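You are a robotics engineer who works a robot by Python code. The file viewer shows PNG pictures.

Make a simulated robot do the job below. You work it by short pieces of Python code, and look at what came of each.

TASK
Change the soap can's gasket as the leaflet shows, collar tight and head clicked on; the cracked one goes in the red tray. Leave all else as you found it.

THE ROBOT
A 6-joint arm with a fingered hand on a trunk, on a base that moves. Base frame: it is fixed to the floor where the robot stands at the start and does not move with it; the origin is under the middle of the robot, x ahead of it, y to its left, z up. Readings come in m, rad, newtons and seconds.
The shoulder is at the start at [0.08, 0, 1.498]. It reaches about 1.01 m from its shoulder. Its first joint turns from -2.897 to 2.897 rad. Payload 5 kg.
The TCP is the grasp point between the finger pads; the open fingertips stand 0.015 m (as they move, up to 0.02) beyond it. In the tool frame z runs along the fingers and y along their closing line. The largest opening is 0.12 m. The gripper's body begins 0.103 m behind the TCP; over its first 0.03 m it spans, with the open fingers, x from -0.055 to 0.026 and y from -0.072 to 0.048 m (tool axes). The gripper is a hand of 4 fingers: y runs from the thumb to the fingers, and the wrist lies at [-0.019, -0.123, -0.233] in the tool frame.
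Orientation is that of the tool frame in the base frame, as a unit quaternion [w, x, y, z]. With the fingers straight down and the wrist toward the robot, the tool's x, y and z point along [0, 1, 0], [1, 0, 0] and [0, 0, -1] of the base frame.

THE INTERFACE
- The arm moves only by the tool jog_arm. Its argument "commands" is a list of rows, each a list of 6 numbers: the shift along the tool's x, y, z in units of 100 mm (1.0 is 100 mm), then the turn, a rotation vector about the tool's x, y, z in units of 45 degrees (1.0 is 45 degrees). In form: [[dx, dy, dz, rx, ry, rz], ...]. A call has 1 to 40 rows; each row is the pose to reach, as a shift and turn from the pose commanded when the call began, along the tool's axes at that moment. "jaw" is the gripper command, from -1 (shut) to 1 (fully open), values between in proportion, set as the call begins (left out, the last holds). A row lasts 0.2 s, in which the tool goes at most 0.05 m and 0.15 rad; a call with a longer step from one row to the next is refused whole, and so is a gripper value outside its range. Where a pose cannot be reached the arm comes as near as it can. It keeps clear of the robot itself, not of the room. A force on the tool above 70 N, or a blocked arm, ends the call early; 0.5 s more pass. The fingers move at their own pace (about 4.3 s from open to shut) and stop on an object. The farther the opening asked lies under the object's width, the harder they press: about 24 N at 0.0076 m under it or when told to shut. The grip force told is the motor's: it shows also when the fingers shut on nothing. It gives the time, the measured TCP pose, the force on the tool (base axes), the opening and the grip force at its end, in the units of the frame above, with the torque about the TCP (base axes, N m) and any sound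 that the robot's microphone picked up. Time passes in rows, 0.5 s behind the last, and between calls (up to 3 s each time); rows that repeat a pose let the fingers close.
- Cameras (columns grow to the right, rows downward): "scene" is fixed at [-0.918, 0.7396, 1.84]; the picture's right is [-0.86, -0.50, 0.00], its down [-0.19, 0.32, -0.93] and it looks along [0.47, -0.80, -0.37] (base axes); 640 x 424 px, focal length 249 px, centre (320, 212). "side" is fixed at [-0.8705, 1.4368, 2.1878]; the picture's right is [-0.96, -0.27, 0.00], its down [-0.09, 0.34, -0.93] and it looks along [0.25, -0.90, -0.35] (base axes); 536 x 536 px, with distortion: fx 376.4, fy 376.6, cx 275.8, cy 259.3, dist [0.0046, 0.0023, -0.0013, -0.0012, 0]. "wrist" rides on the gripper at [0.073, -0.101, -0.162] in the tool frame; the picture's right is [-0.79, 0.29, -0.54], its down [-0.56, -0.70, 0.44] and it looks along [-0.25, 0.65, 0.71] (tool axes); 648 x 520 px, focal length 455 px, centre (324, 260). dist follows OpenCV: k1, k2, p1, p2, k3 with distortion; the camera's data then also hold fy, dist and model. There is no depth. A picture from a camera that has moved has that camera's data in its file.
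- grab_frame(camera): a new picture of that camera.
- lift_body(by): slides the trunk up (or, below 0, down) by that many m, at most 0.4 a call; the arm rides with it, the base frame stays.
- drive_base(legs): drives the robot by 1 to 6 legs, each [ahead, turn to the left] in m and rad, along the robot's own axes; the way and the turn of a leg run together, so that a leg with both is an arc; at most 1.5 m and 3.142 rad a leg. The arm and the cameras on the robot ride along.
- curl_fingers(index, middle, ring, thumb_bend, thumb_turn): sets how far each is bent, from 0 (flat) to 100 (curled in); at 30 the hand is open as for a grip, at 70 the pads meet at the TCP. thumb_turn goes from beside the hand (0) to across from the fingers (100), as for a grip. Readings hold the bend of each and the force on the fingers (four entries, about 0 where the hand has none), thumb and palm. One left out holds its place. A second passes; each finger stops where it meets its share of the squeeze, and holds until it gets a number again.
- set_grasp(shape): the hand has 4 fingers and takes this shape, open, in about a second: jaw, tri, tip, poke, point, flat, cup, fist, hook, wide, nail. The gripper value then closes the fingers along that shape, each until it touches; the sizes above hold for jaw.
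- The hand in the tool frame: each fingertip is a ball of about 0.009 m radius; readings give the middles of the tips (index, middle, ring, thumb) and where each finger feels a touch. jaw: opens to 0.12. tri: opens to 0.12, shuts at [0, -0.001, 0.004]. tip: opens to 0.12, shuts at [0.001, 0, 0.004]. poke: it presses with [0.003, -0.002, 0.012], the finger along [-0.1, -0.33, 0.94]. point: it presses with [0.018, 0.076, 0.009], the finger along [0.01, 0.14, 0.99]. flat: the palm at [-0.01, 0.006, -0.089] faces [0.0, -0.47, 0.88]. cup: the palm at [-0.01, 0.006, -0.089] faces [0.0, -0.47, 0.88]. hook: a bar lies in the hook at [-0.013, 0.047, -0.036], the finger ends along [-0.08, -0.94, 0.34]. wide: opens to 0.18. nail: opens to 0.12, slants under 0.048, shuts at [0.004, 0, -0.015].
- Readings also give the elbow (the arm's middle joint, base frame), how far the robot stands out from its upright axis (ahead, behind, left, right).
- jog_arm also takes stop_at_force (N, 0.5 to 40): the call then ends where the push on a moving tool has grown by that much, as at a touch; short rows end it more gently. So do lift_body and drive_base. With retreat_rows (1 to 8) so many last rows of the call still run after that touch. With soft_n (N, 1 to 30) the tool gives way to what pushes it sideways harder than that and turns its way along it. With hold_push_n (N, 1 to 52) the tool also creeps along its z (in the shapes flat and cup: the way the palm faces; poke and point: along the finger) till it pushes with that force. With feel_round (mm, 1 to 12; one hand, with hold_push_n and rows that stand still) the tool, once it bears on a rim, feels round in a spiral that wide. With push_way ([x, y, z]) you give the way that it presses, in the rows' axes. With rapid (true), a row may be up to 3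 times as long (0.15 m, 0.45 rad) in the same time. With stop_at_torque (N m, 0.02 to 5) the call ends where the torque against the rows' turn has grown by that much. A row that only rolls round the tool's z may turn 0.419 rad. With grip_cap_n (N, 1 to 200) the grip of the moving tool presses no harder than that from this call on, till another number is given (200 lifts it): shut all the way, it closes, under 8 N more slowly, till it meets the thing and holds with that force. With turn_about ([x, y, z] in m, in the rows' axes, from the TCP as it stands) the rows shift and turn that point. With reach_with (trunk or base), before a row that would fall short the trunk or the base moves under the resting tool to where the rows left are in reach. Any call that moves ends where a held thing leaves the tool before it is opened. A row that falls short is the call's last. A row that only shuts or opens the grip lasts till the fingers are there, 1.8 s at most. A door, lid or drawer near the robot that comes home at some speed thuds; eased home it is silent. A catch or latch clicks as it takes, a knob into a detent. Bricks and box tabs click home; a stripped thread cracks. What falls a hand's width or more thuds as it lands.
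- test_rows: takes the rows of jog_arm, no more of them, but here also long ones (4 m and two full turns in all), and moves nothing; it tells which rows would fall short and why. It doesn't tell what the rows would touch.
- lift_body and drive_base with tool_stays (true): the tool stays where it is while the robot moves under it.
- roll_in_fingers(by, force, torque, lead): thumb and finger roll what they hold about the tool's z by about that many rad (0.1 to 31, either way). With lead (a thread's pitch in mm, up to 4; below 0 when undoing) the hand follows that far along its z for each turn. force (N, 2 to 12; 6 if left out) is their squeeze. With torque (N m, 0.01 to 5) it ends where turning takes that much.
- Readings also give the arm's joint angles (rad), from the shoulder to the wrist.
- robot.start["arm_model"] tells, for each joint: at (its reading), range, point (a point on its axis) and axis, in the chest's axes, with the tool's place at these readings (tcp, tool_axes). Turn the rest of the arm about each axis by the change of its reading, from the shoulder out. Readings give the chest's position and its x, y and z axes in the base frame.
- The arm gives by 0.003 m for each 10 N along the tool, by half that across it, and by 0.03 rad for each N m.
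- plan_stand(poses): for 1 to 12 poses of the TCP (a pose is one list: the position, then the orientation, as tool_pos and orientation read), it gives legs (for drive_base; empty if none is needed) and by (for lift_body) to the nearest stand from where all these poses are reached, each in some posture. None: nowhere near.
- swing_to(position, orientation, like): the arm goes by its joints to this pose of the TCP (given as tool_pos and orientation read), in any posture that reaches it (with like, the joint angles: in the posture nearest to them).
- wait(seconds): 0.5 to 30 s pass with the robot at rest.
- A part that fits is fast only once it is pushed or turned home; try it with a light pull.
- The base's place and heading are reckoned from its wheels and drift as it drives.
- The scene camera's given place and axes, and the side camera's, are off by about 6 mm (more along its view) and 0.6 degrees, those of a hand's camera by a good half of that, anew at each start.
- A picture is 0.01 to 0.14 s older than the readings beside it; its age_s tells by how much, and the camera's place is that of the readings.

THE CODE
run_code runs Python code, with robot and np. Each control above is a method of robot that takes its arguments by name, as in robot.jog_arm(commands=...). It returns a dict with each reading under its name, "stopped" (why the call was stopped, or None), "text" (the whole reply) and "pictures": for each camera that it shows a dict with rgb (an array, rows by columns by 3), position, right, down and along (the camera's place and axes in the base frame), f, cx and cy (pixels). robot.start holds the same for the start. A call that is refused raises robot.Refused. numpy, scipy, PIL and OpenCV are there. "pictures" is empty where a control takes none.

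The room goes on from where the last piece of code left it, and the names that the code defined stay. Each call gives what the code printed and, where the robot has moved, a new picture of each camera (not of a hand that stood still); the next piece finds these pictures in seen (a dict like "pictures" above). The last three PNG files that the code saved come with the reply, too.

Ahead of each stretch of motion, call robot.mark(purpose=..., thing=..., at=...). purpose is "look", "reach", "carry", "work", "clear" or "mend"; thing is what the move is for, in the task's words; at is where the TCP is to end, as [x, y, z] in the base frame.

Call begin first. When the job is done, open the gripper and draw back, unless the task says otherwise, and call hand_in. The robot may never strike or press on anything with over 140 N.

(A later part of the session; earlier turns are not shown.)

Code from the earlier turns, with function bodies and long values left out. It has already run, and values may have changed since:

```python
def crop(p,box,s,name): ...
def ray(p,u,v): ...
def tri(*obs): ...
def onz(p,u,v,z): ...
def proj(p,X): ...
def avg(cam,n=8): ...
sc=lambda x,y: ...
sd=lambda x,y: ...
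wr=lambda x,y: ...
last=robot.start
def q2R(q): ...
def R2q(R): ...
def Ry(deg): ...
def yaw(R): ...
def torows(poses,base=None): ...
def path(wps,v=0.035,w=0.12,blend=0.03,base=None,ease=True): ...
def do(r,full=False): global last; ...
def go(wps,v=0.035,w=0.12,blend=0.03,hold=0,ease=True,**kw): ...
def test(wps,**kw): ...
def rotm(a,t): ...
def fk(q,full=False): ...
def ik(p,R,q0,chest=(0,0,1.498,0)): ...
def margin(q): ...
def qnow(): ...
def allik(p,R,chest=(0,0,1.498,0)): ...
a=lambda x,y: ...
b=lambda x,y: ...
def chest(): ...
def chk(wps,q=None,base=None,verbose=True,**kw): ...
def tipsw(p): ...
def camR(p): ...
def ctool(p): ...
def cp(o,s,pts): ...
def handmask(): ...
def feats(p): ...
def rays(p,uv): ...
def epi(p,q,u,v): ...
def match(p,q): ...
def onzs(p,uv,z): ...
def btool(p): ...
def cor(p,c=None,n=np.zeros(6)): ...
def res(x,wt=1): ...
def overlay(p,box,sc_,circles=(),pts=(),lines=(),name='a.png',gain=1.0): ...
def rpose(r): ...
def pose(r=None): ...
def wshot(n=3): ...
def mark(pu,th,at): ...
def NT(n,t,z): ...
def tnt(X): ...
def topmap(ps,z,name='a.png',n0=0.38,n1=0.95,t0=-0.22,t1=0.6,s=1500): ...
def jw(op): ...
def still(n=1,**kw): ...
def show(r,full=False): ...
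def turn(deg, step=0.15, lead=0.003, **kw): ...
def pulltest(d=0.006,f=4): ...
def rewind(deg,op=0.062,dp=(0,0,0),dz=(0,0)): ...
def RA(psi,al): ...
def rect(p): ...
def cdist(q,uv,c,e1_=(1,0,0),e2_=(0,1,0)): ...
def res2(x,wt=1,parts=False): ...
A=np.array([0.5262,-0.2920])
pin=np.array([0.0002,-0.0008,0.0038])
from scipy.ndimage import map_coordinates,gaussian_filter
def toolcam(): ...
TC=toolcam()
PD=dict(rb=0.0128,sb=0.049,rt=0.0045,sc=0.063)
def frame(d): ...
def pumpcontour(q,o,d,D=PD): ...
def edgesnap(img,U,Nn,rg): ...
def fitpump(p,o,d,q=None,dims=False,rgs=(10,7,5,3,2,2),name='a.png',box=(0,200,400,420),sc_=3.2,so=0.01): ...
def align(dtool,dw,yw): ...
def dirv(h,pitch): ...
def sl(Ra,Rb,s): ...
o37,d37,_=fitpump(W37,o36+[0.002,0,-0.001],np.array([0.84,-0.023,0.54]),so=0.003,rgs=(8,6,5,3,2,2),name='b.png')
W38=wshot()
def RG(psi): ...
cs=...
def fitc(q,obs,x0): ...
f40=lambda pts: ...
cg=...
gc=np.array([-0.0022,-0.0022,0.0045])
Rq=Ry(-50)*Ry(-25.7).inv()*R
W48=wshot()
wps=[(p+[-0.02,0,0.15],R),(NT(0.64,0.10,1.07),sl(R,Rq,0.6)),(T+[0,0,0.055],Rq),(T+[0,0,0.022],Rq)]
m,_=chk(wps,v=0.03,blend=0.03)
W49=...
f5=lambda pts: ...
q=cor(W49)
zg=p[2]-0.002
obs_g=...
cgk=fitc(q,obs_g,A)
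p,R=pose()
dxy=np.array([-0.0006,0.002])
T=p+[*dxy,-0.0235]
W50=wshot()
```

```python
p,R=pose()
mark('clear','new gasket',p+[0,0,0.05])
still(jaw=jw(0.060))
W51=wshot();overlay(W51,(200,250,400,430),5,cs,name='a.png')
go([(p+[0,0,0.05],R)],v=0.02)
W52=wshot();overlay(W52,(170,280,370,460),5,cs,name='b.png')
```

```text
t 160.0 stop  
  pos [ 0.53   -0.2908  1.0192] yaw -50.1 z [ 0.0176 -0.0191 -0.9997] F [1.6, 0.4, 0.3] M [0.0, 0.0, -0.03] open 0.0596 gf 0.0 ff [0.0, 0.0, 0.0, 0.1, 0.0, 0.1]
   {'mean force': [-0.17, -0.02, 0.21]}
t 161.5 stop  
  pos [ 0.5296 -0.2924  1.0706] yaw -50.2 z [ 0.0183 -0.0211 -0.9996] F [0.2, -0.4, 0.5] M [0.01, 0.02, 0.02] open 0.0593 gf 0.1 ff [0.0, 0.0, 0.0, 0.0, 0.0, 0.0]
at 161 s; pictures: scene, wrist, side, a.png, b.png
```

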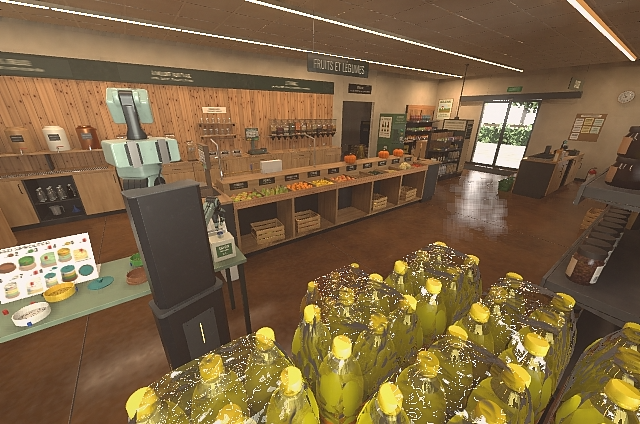

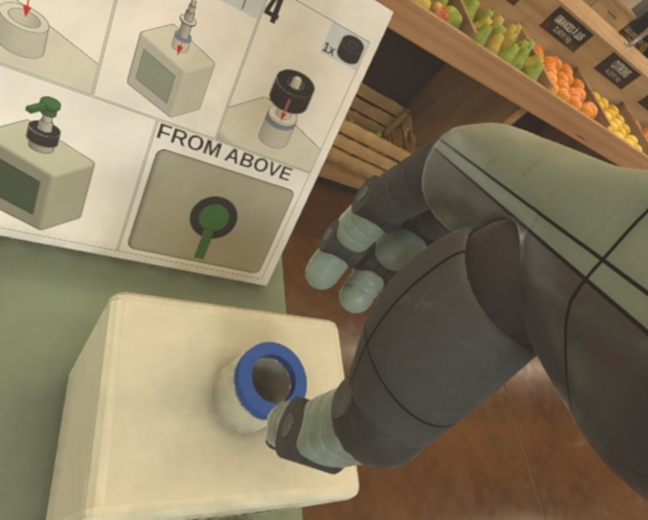

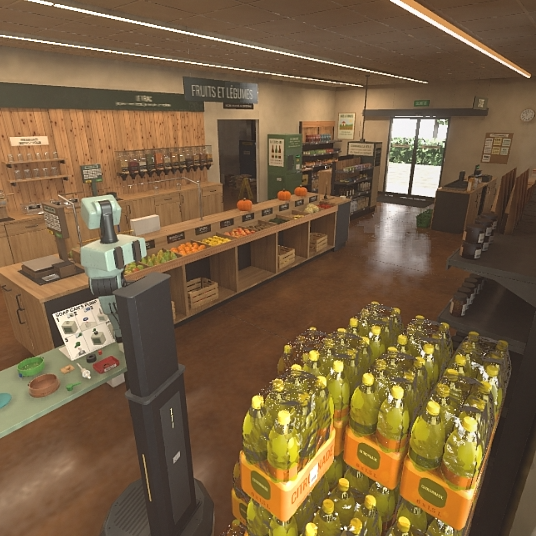

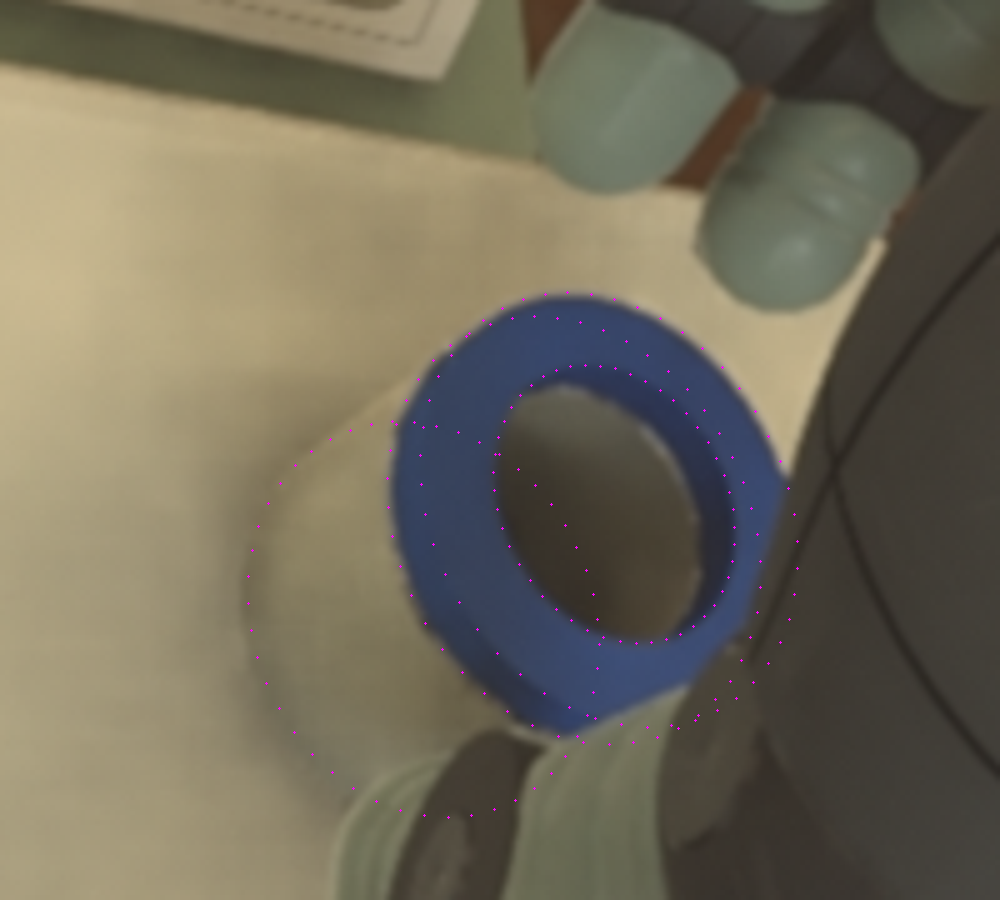

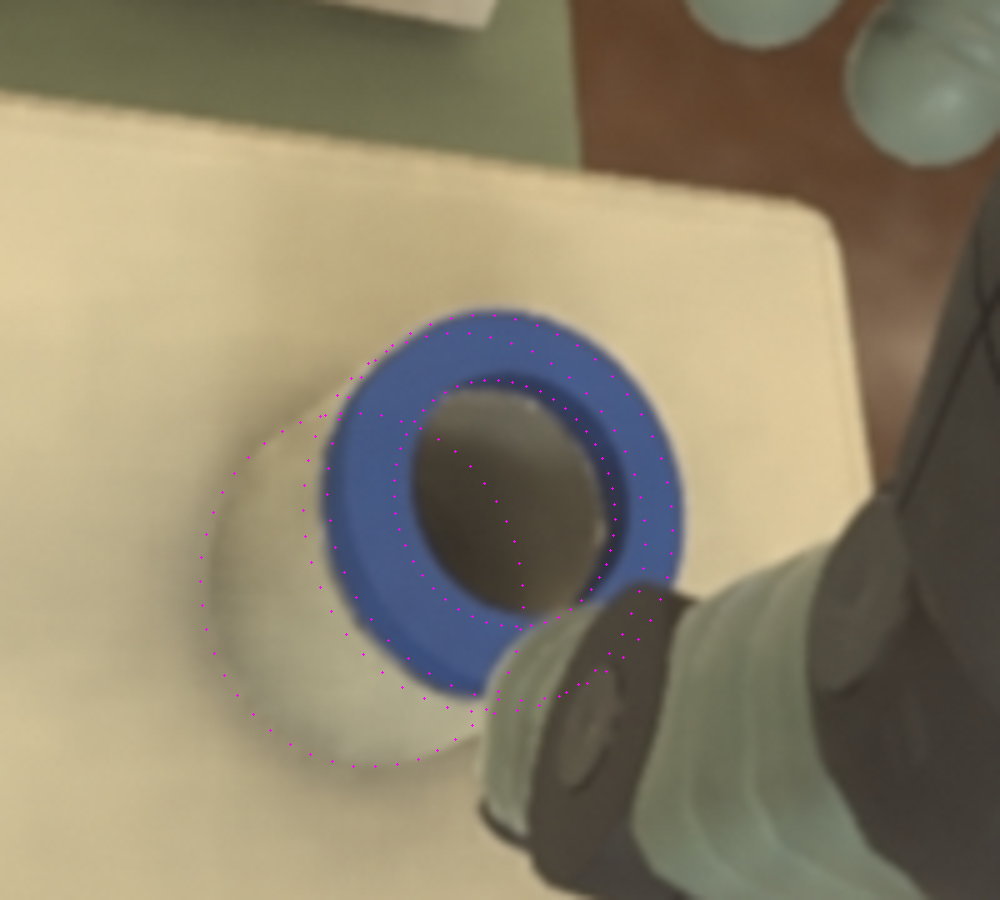

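```python
o38,d38,_=fitpump(W38,o37+[0.002,0,0.001],np.array([0.76,-0.02,0.65]),so=0.003,rgs=(6,5,3,2,2),name='b.png')
p,R=btool(W38);ow=p+R.apply(o38);dw=R.apply(d38);print(tnt(ow),dw,tnt(ow+0.163*dw))
hd=np.degrees(np.arctan2(dw[1],dw[0]));print(hd)
Rp=RA(hd-90,-36)
T=ow-0.0135*dw-Rp.apply(pin);print(T)
pre=T-Rp.apply([0,0,0.03])+[0,0,0.015]
p,R=pose()
wps=[(NT(0.55,0.16,1.075),sl(R,Rp,0.45)),(pre+[0,0,0.06]-Rp.apply([0,0,0.01]),Rp),(pre,Rp)]
m,_=chk(wps)
if m>0.1:
    mark('reach','pump',T)
    do(robot.set_grasp(shape='tip'))
    go(wps,jaw=jw(0.040),blend=0.04)
    W53=wshot()
    o53,d53,_=fitpump(W53,ow,dw,q=cor(W53),so=0.003,rgs=(6,5,3,2,2),name='a.png',box=(0,250,400,470));print(ow,dw)
```

```text
pump o [0.0163 0.0013 0.014 ] d [ 0.752  -0.0128  0.6591] med err 0.24 83 
[0.5549 0.2764 0.8394] [ 0.8457 -0.5214 -0.1137] [0.7153 0.2542 0.8209]
-31.656029159030297
[0.6054 0.0369 0.8439]
rows 17 min margin 0.50 q end [-0.0923 -0.0449  1.4661 -0.8815 -1.3392  2.4507]
t 162.4 stop  
  pos [ 0.5296 -0.2923  1.0704] yaw -50.2 z [ 0.0157 -0.0199 -0.9997] F [-0.9, -0.7, -0.5] M [0.03, -0.03, 0.01] open 0.1086 gf 0.1 ff [0.0, 0.0, 0.0, 0.0, 0.1, 0.0]
t 166.3 stop  
  pos [0.5905 0.0466 0.8795] yaw -121.4 z [ 0.5051 -0.3096 -0.8056] F [0.3, 0.0, 0.0] M [0.0, 0.0, 0.01] open 0.0415 gf 0.0 ff [0.0, 0.0, 0.0, 0.0, 0.0, 0.1]
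pump o [0.6185 0.0293 0.8397] d [ 0.8471 -0.5195 -0.1119] med err 0.23 84 
[0.6193 0.0293 0.8394] [ 0.8457 -0.5214 -0.1137]
at 166 s; pictures: scene, wrist, side, b.png, a.png
```

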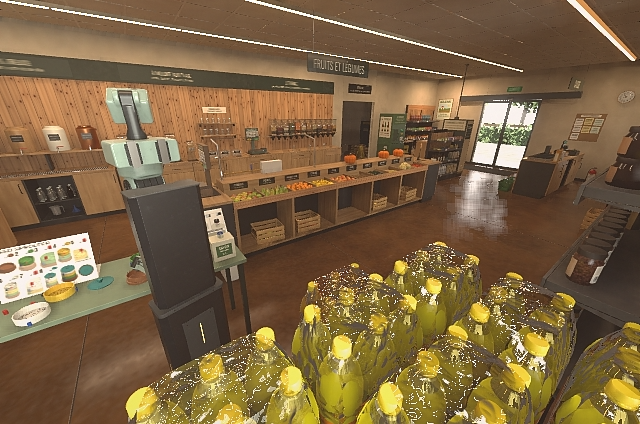

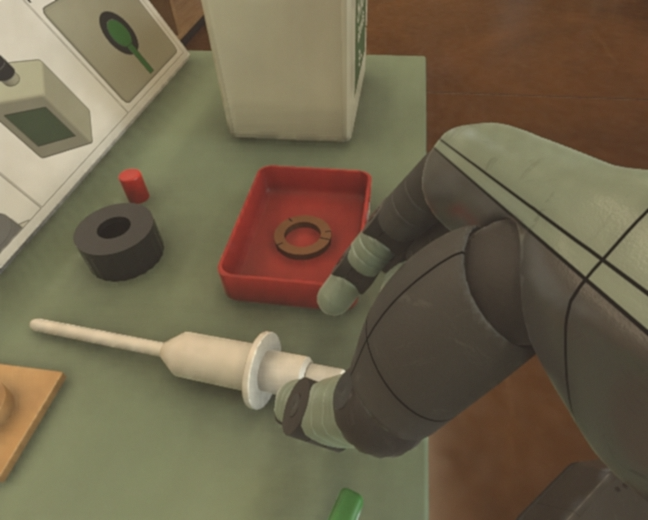

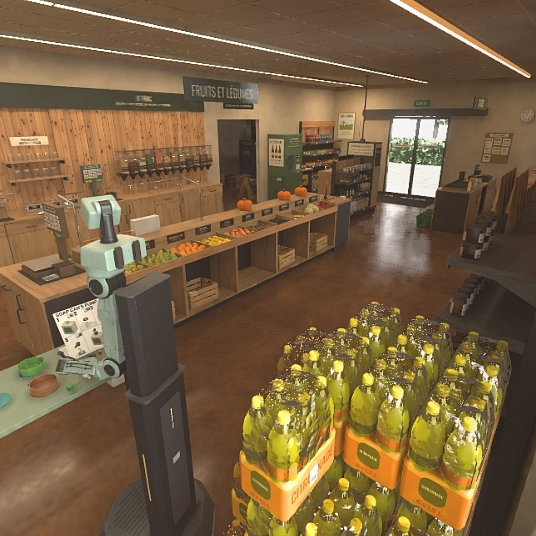

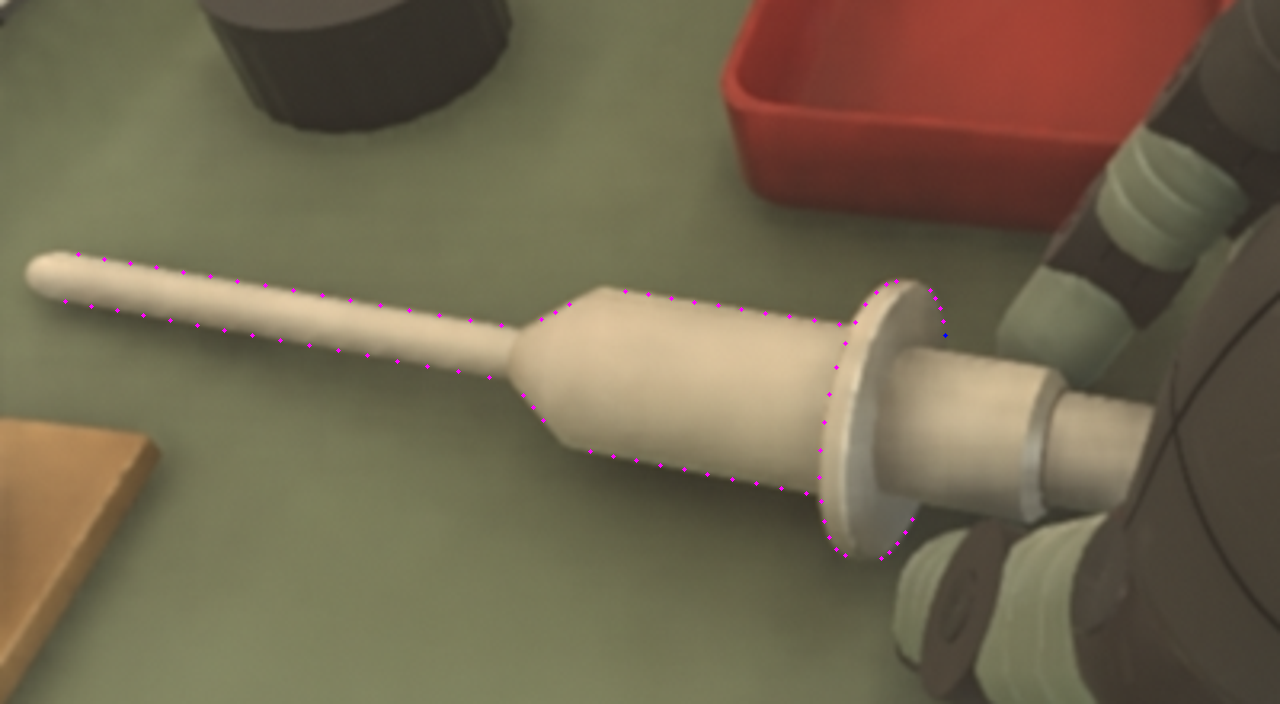

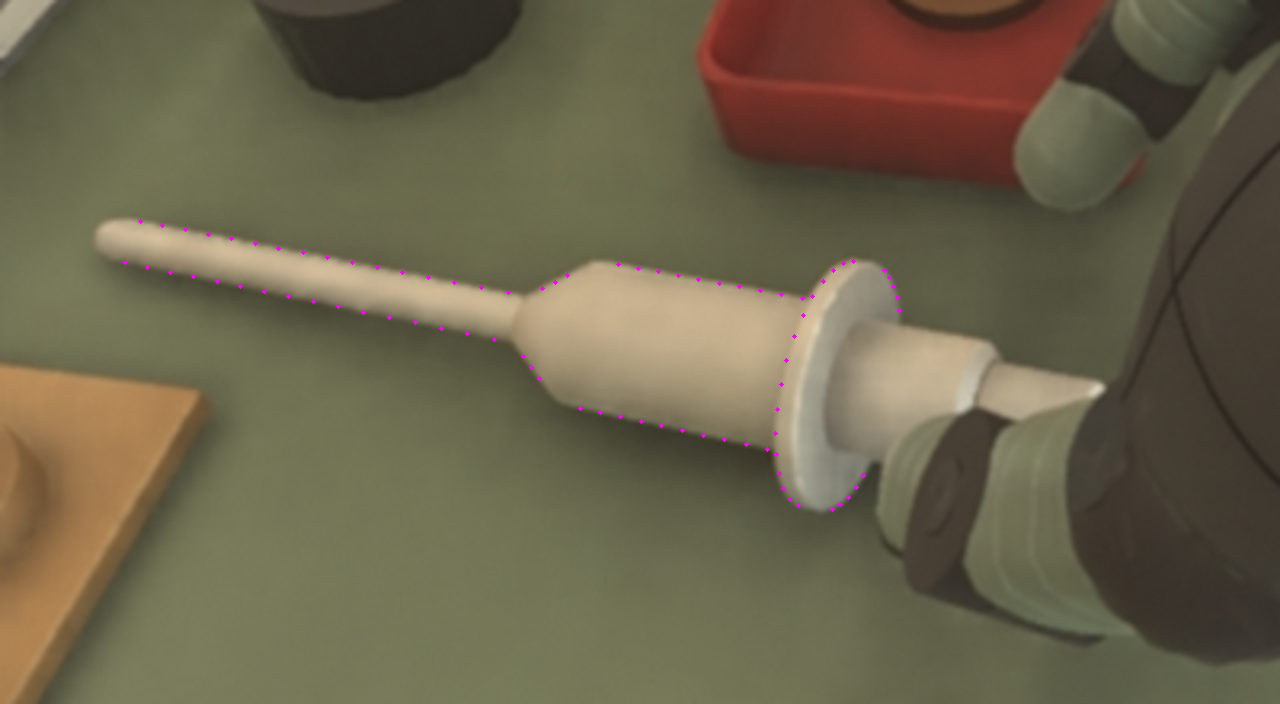

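```python
om=(o53+ow)/2;T=om-0.0135*dw-Rp.apply([0.0004,0.0,0.0038])
go([(T+[0,0,0.012],Rp),(T,Rp)],v=0.01,blend=0.008)
W54=wshot()
if not last['stopped'] and abs(last['ft_force'][2])<3:
    still(jaw=-1,grip_cap_n=12);print(last['fingertips'])
    W55=wshot()
    p,R=btool(W55)
    o55,d55,_=fitpump(W55,R.inv().apply(om-p),R.inv().apply(dw),so=0.003,rgs=(8,6,5,3,2,2))
```

```text
t 168.0 stop  
  pos [0.6049 0.0369 0.8447] yaw -121.9 z [ 0.4974 -0.3087 -0.8108] F [0.2, -0.4, 0.8] M [-0.02, 0.01, -0.02] open 0.0415 gf 0.0 ff [0.0, 0.0, 0.1, 0.1, 0.0, 0.1]
t 169.9 stop  
  pos [0.6046 0.0381 0.8444] yaw -121.9 z [ 0.498  -0.3069 -0.8111] F [0.3, -0.4, -0.3] M [0.0, 0.01, 0.01] open 0.0152 gf 12.5 ff [10.8, 0.1, 0.0, 0.0, 10.9, 0.0]
   {'mean force': [-0.08, 0.19, 0.15], 'touch': [[0.0027, 0.0093, 0.0049], None, None, [0.0011, -0.0136, 0.0028]]}
[[0.0029, 0.0152, 0.0056], [-0.0123, -0.0049, -0.0622], [-0.0329, -0.0078, -0.0721], [-0.0004, -0.0198, 0.0029]]
pump o [ 0.0091 -0.0038  0.0119] d [0.7347 0.0084 0.6783] med err 0.55 58
at 170 s; pictures: scene, wrist, side, a.png
```

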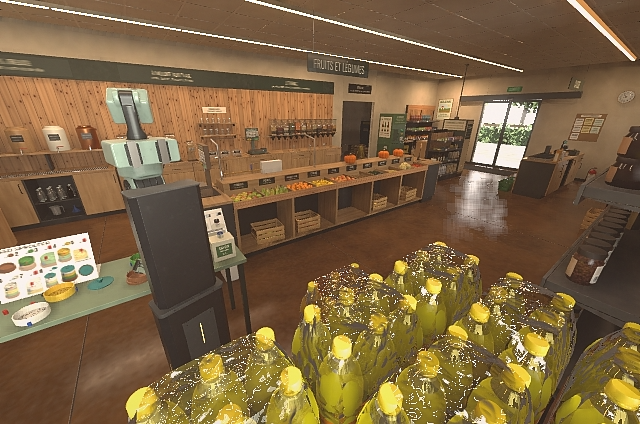

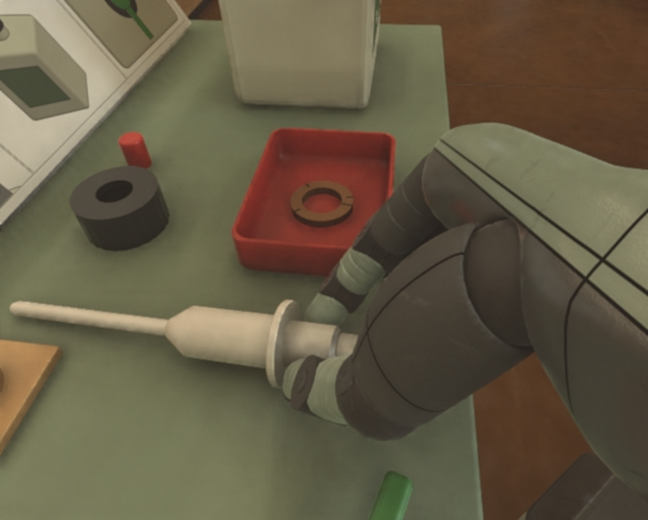

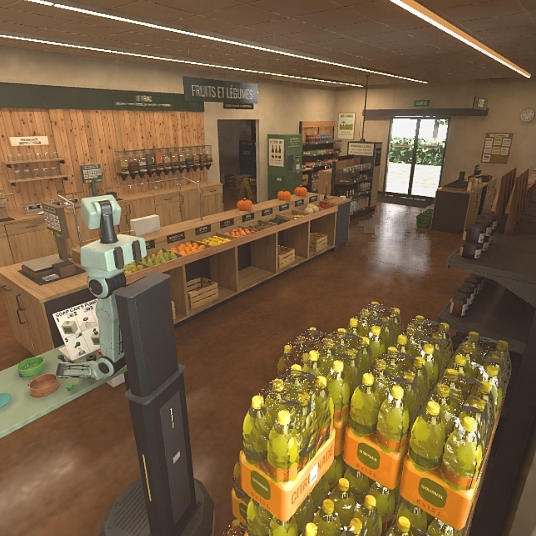

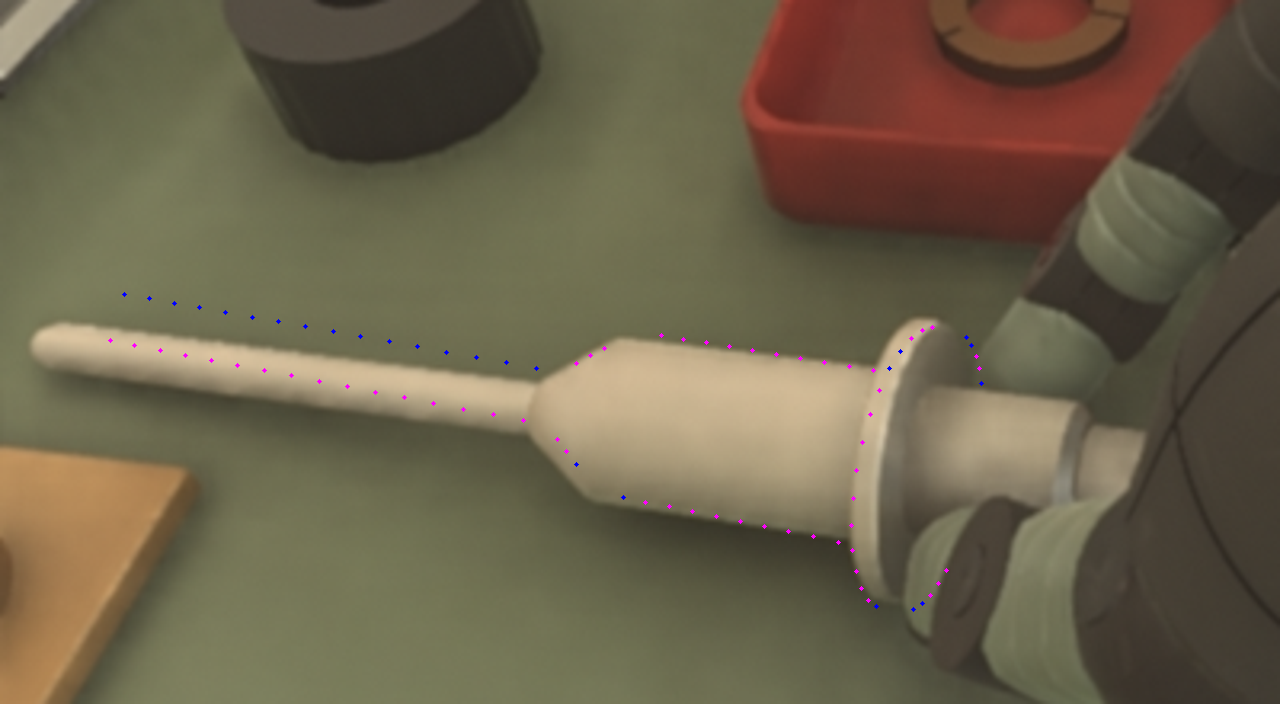

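```python
def coarse(p,o,d,q=None,span=0.25):
    q=q or TC;img=gaussian_filter(p['rgb'].astype(float),(1.3,1.3,0));gm=np.sqrt((np.gradient(img,axis=0)**2+np.gradient(img,axis=1)**2).sum(-1));gm=np.minimum(gm,25)
    d=np.array(d)/np.linalg.norm(d);a,b=frame(d);best=(-1,)
    for i in np.arange(-span,span,0.012):
        for j in np.arange(-span,span,0.012):
            dd=d+i*a+j*b;dd/=np.linalg.norm(dd);U=proj(q,pumpcontour(q,o,dd)[0])-0.5
            s=map_coordinates(gm,[U[:,1],U[:,0]],order=1).sum()-300*np.hypot(i,j)
            if s>best[0]: best=(s,dd)
    return best[1]
def inhand(p,d,s=0.0135,**kw):
    c=(p['tips'][0]+p['tips'][3])/2;d=coarse(p,c+s*np.array(d),d);return fitpump(p,c+s*d,d,so=0.003,rgs=(5,4,3,2,2),**kw)[:2]
o55,d55=inhand(W55,d38,name='b.png')
p,R=pose();print(R.apply(d55),(p+R.apply(o55))[2])
Ri=align(d55,[0,0,-1],dirv(-50,0));Pi=np.r_[A,1.017+0.168+0.04]-Ri.apply(o55)
wps=[(p+[0,0,0.10],R),(p+[0,0,0.2],sl(R,Ri,0.15)),(NT(0.57,0.13,1.245),sl(R,Ri,0.75)),(Pi,Ri)]
m,_=chk(wps,v=0.028,w=0.1,blend=0.05)
for pp,RR in path(wps,v=0.028,w=0.1,blend=0.05)[::3]: print(tnt(pp),tnt(pp+RR.apply(o55+0.168*d55)))
if m>0.1 and abs(R.apply(d55)[2]+0.1)<0.05:
    mark('carry','pump',Pi-[0,0,0.205])
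    go(wps,v=0.028,w=0.1,blend=0.05)
    W56=wshot()
    o56,d56=inhand(W56,d55)
    p,R=pose();print(p+R.apply(o56),R.apply(d56),p+R.apply(o56+0.167*d56))
```

```text
pump o [ 0.0101 -0.0024  0.0134] d [ 0.7367 -0.0503  0.6744] med err 0.24 78 
[ 0.8689 -0.4811 -0.1159] 0.8394306765461338
rows 27 min margin 0.20 q end [ 0.56    0.5122  1.7439 -0.7484 -1.4814 -0.368 ]
[0.5379 0.2785 0.8536] [0.7202 0.2635 0.8292]
[0.5379 0.2785 0.9273] [0.7201 0.2648 0.9009]
[0.538  0.2779 1.0097] [0.7163 0.2778 0.9619]
[0.5429 0.2548 1.0763] [0.7072 0.2722 0.994 ]
[0.5516 0.2145 1.1308] [0.6902 0.2438 1.0124]
[0.5603 0.1741 1.1853] [0.6646 0.2064 1.0365]
[0.5696 0.1293 1.2338] [0.6356 0.1558 1.0634]
[0.5828 0.056  1.2436] [0.6175 0.0722 1.063 ]
[ 0.5971 -0.0258  1.2421] [ 0.6035 -0.0227  1.0576]
t 175.7 stop  
  pos [ 0.5306 -0.2912  1.2432] yaw -50.0 z [-0.5439 -0.504  -0.6709] F [-0.1, 0.0, -0.3] M [0.01, 0.02, -0.01] open 0.0173 gf 12.0 ff [10.9, 0.1, 0.1, 0.0, 11.1, 0.0]
   {'touch': [[0.0013, 0.0091, 0.0048], None, None, [0.001, -0.0128, 0.0033]]}
pump o [ 0.0107 -0.0024  0.0122] d [ 0.7362 -0.0071  0.6767] med err 0.01 82 
[ 0.5282 -0.2912  1.227 ] [ 0.0257 -0.0408 -0.9988] [ 0.5325 -0.2981  1.0602]
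at 176 s; pictures: scene, wrist, side, b.png, a.png
```

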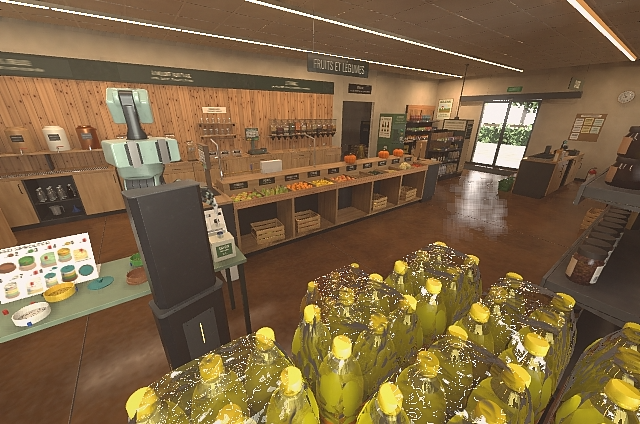

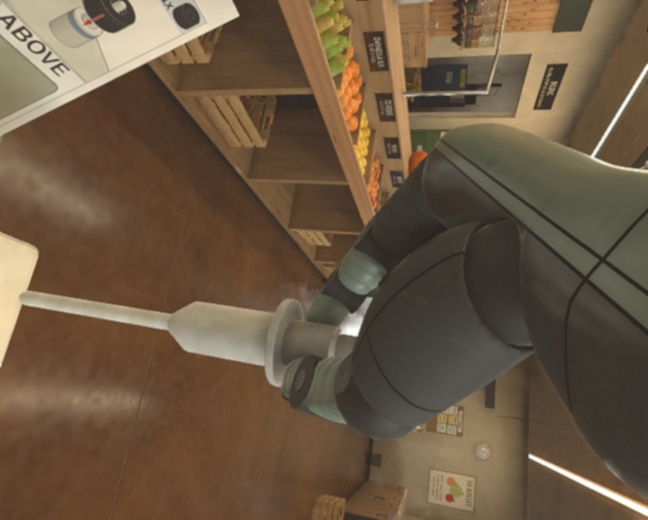

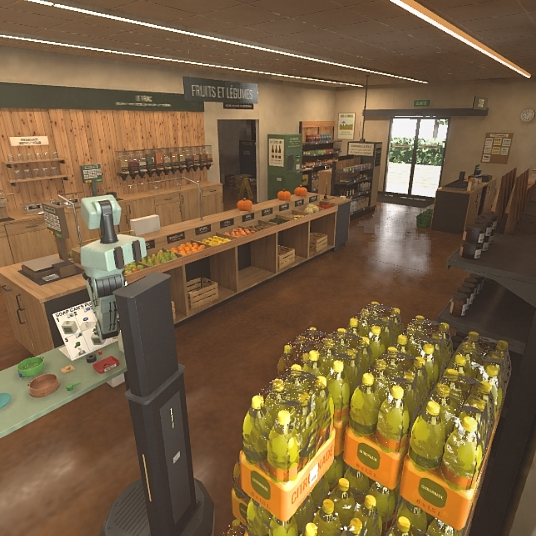

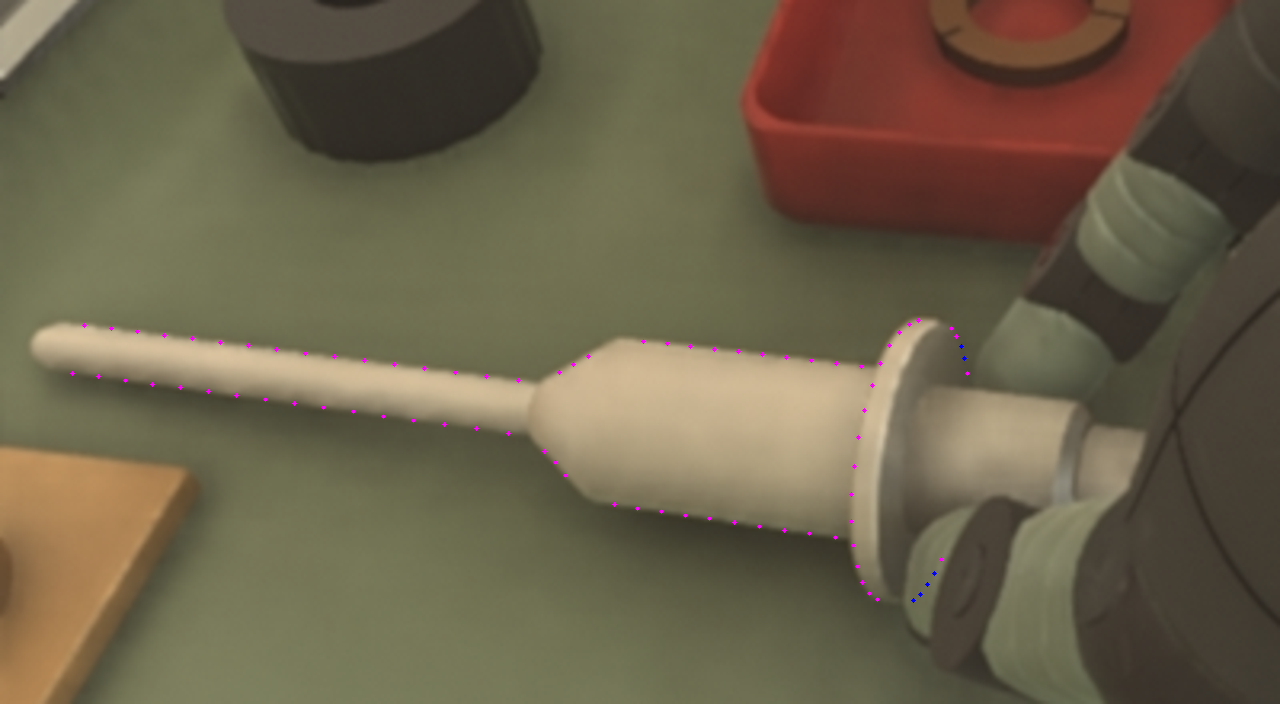

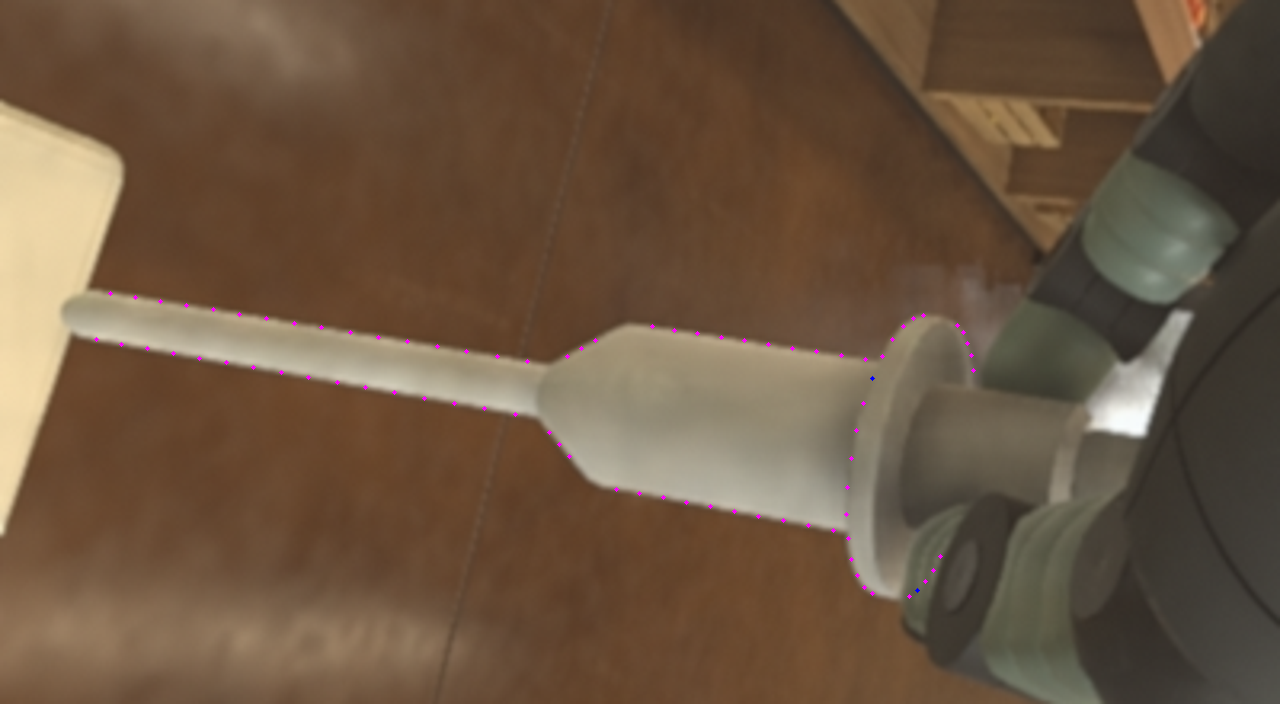

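```python
Ls=[]
for W,o,uv in [(W55,o55,(30/3.2,200+345/3.2)),(W38,o38,(25/3.2,200+273/3.2))]:
    p,R=btool(W);ow_=p+R.apply(o);X=onz(cor(W),*uv,ow_[2]-0.0172);Ls.append(np.linalg.norm(X-ow_))
print(Ls);Lp=np.mean(Ls)
def tipdir(o,uv):
    c,r_=ray(TC,*uv);b_=(c-o)@r_;t=-b_+np.sqrt(b_*b_-((c-o)@(c-o)-Lp*Lp));d=c+t*r_-o;return d/np.linalg.norm(d)
d56t=tipdir(o56,(61/3.2,200+311/3.2));print(d56,d56t)
dn=d56*0.4+d56t*0.6;dn/=np.linalg.norm(dn)
A=np.array([0.5260,-0.2920])
def pumppose(o,d,zflange):
    R=align(d,[0,0,-1],dirv(-50,0));return np.r_[A,zflange]-R.apply(o),R
if np.linalg.norm(d56-d56t)<0.04:
    go([pumppose(o56,dn,1.017+Lp+0.006)],v=0.012)
    W57=wshot()
    o57,d57=inhand(W57,d56,name='b.png')
    p,R=pose();print(p+R.apply(o57),R.apply(d57),p+R.apply(o57+Lp*d57))
    overlay(W57,(0,230,160,360),7,cs,name='a.png',pts=[(*A,(p+R.apply(o57))[2]-Lp)])
```

```text
[np.float64(0.16764682154956953), np.float64(0.16773678093098685)]
[ 0.7362 -0.0071  0.6767] [ 0.742  -0.0153  0.6702]
t 177.1 stop  
  pos [ 0.5293 -0.2914  1.206 ] yaw -49.7 z [-0.5577 -0.4805 -0.6768] F [-0.8, 0.2, -0.3] M [-0.03, 0.02, 0.01] open 0.0173 gf 12.1 ff [11.0, 0.1, 0.1, 0.1, 11.0, 0.0]
   {'touch': [[0.0018, 0.0091, 0.0051], None, None, [0.0014, -0.013, 0.0026]]}
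pump o [ 0.0108 -0.0025  0.0119] d [ 0.7362 -0.005   0.6768] med err 0.01 83 
[ 0.5266 -0.2905  1.19  ] [ 0.0021 -0.0023 -1.    ] [ 0.527  -0.2909  1.0223]
at 177 s; pictures: scene, wrist, side, b.png, a.png
```

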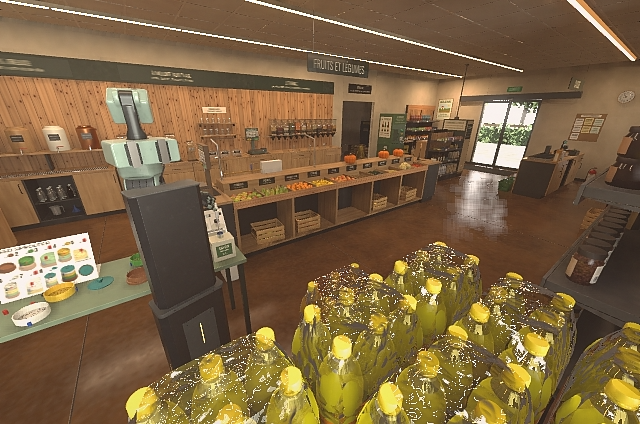

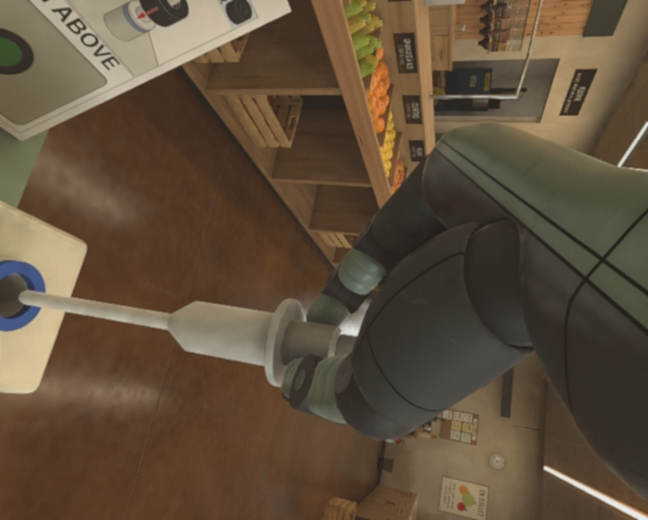

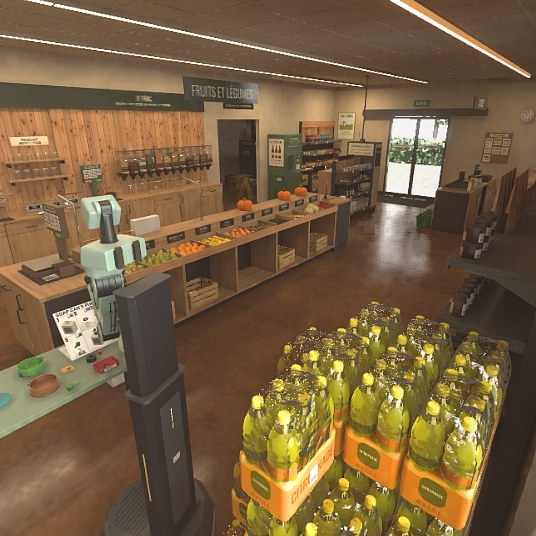

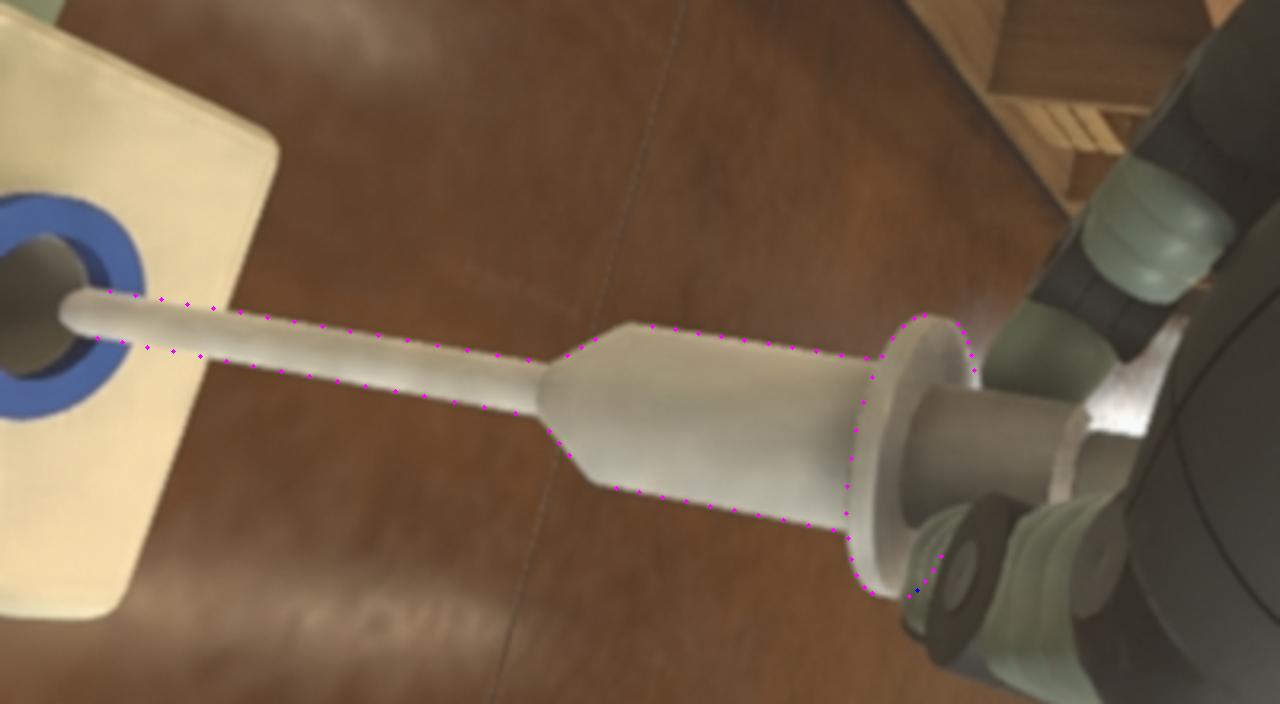

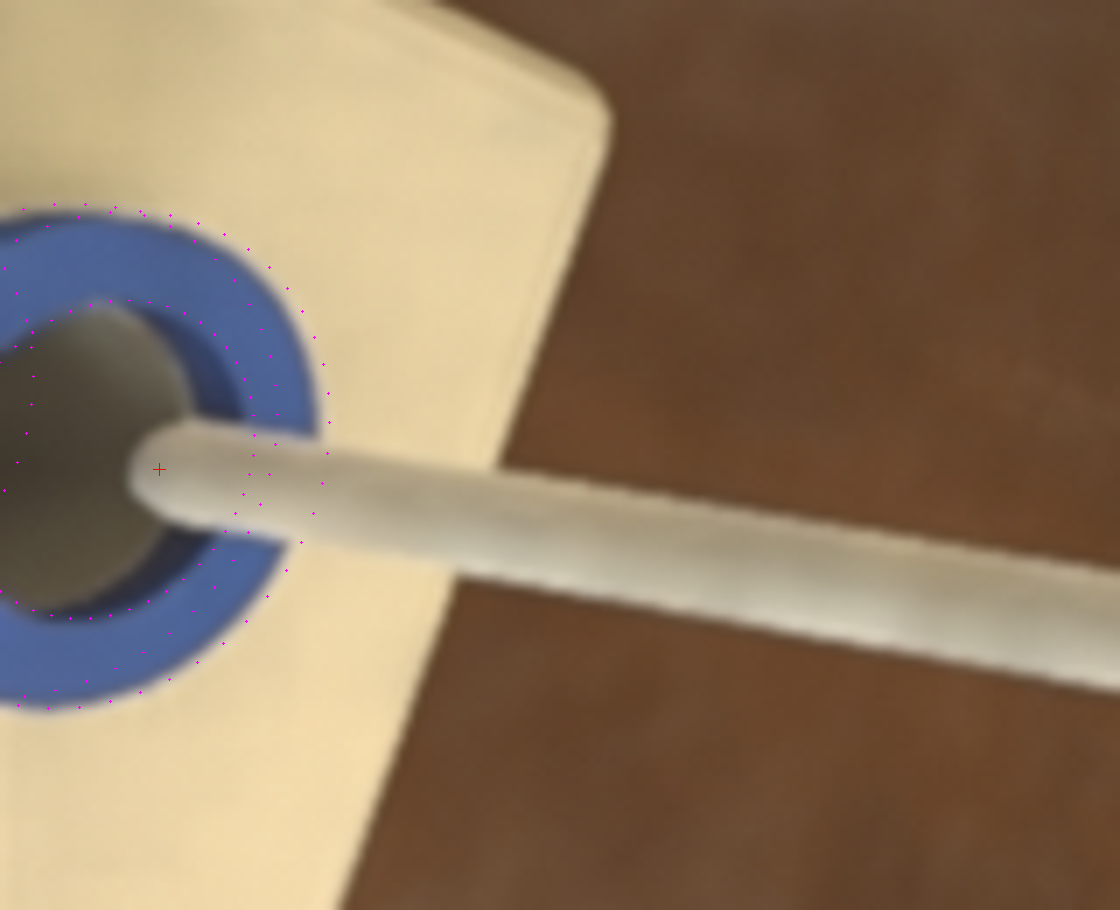

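```python
p,R=pose()
T=np.r_[A,1.085]-R.apply(o57)
go([(T,R)],v=0.005,ease=False,stop_at_force=2.5)
W58=wshot()
o58,d58,_=fitpump(W58,o57,d57,so=0.001,rgs=(3,2,2),name='b.png')
p,R=pose();print(p+R.apply(o58),R.apply(d58),p+R.apply(o58+0.06*d58))
overlay(W58,(50,240,330,400),4.5,cs+[(*A,(p+R.apply(o58))[2]-PD['sb'],PD['rb']),(*A,(p+R.apply(o58))[2],0.0206)],name='a.png')
```

```text
t 181.7 stop  
  pos [ 0.5274 -0.2934  1.1009] yaw -49.7 z [-0.5577 -0.4805 -0.6768] F [-0.1, -0.4, -0.1] M [0.01, 0.02, 0.0] open 0.0169 gf 11.8 ff [11.1, 0.1, 0.1, 0.0, 11.1, 0.0]
   {'touch': [[0.0025, 0.0097, 0.0046], None, None, [0.0006, -0.0127, 0.0032]]}
pump o [ 0.0104 -0.0026  0.012 ] d [ 0.7363 -0.0185  0.6764] med err 0.03 55 
[ 0.5244 -0.2926  1.0851] [-0.0064  0.0082 -0.9999] [ 0.5241 -0.2921  1.0251]
at 182 s; pictures: scene, wrist, side, b.png, a.png
```

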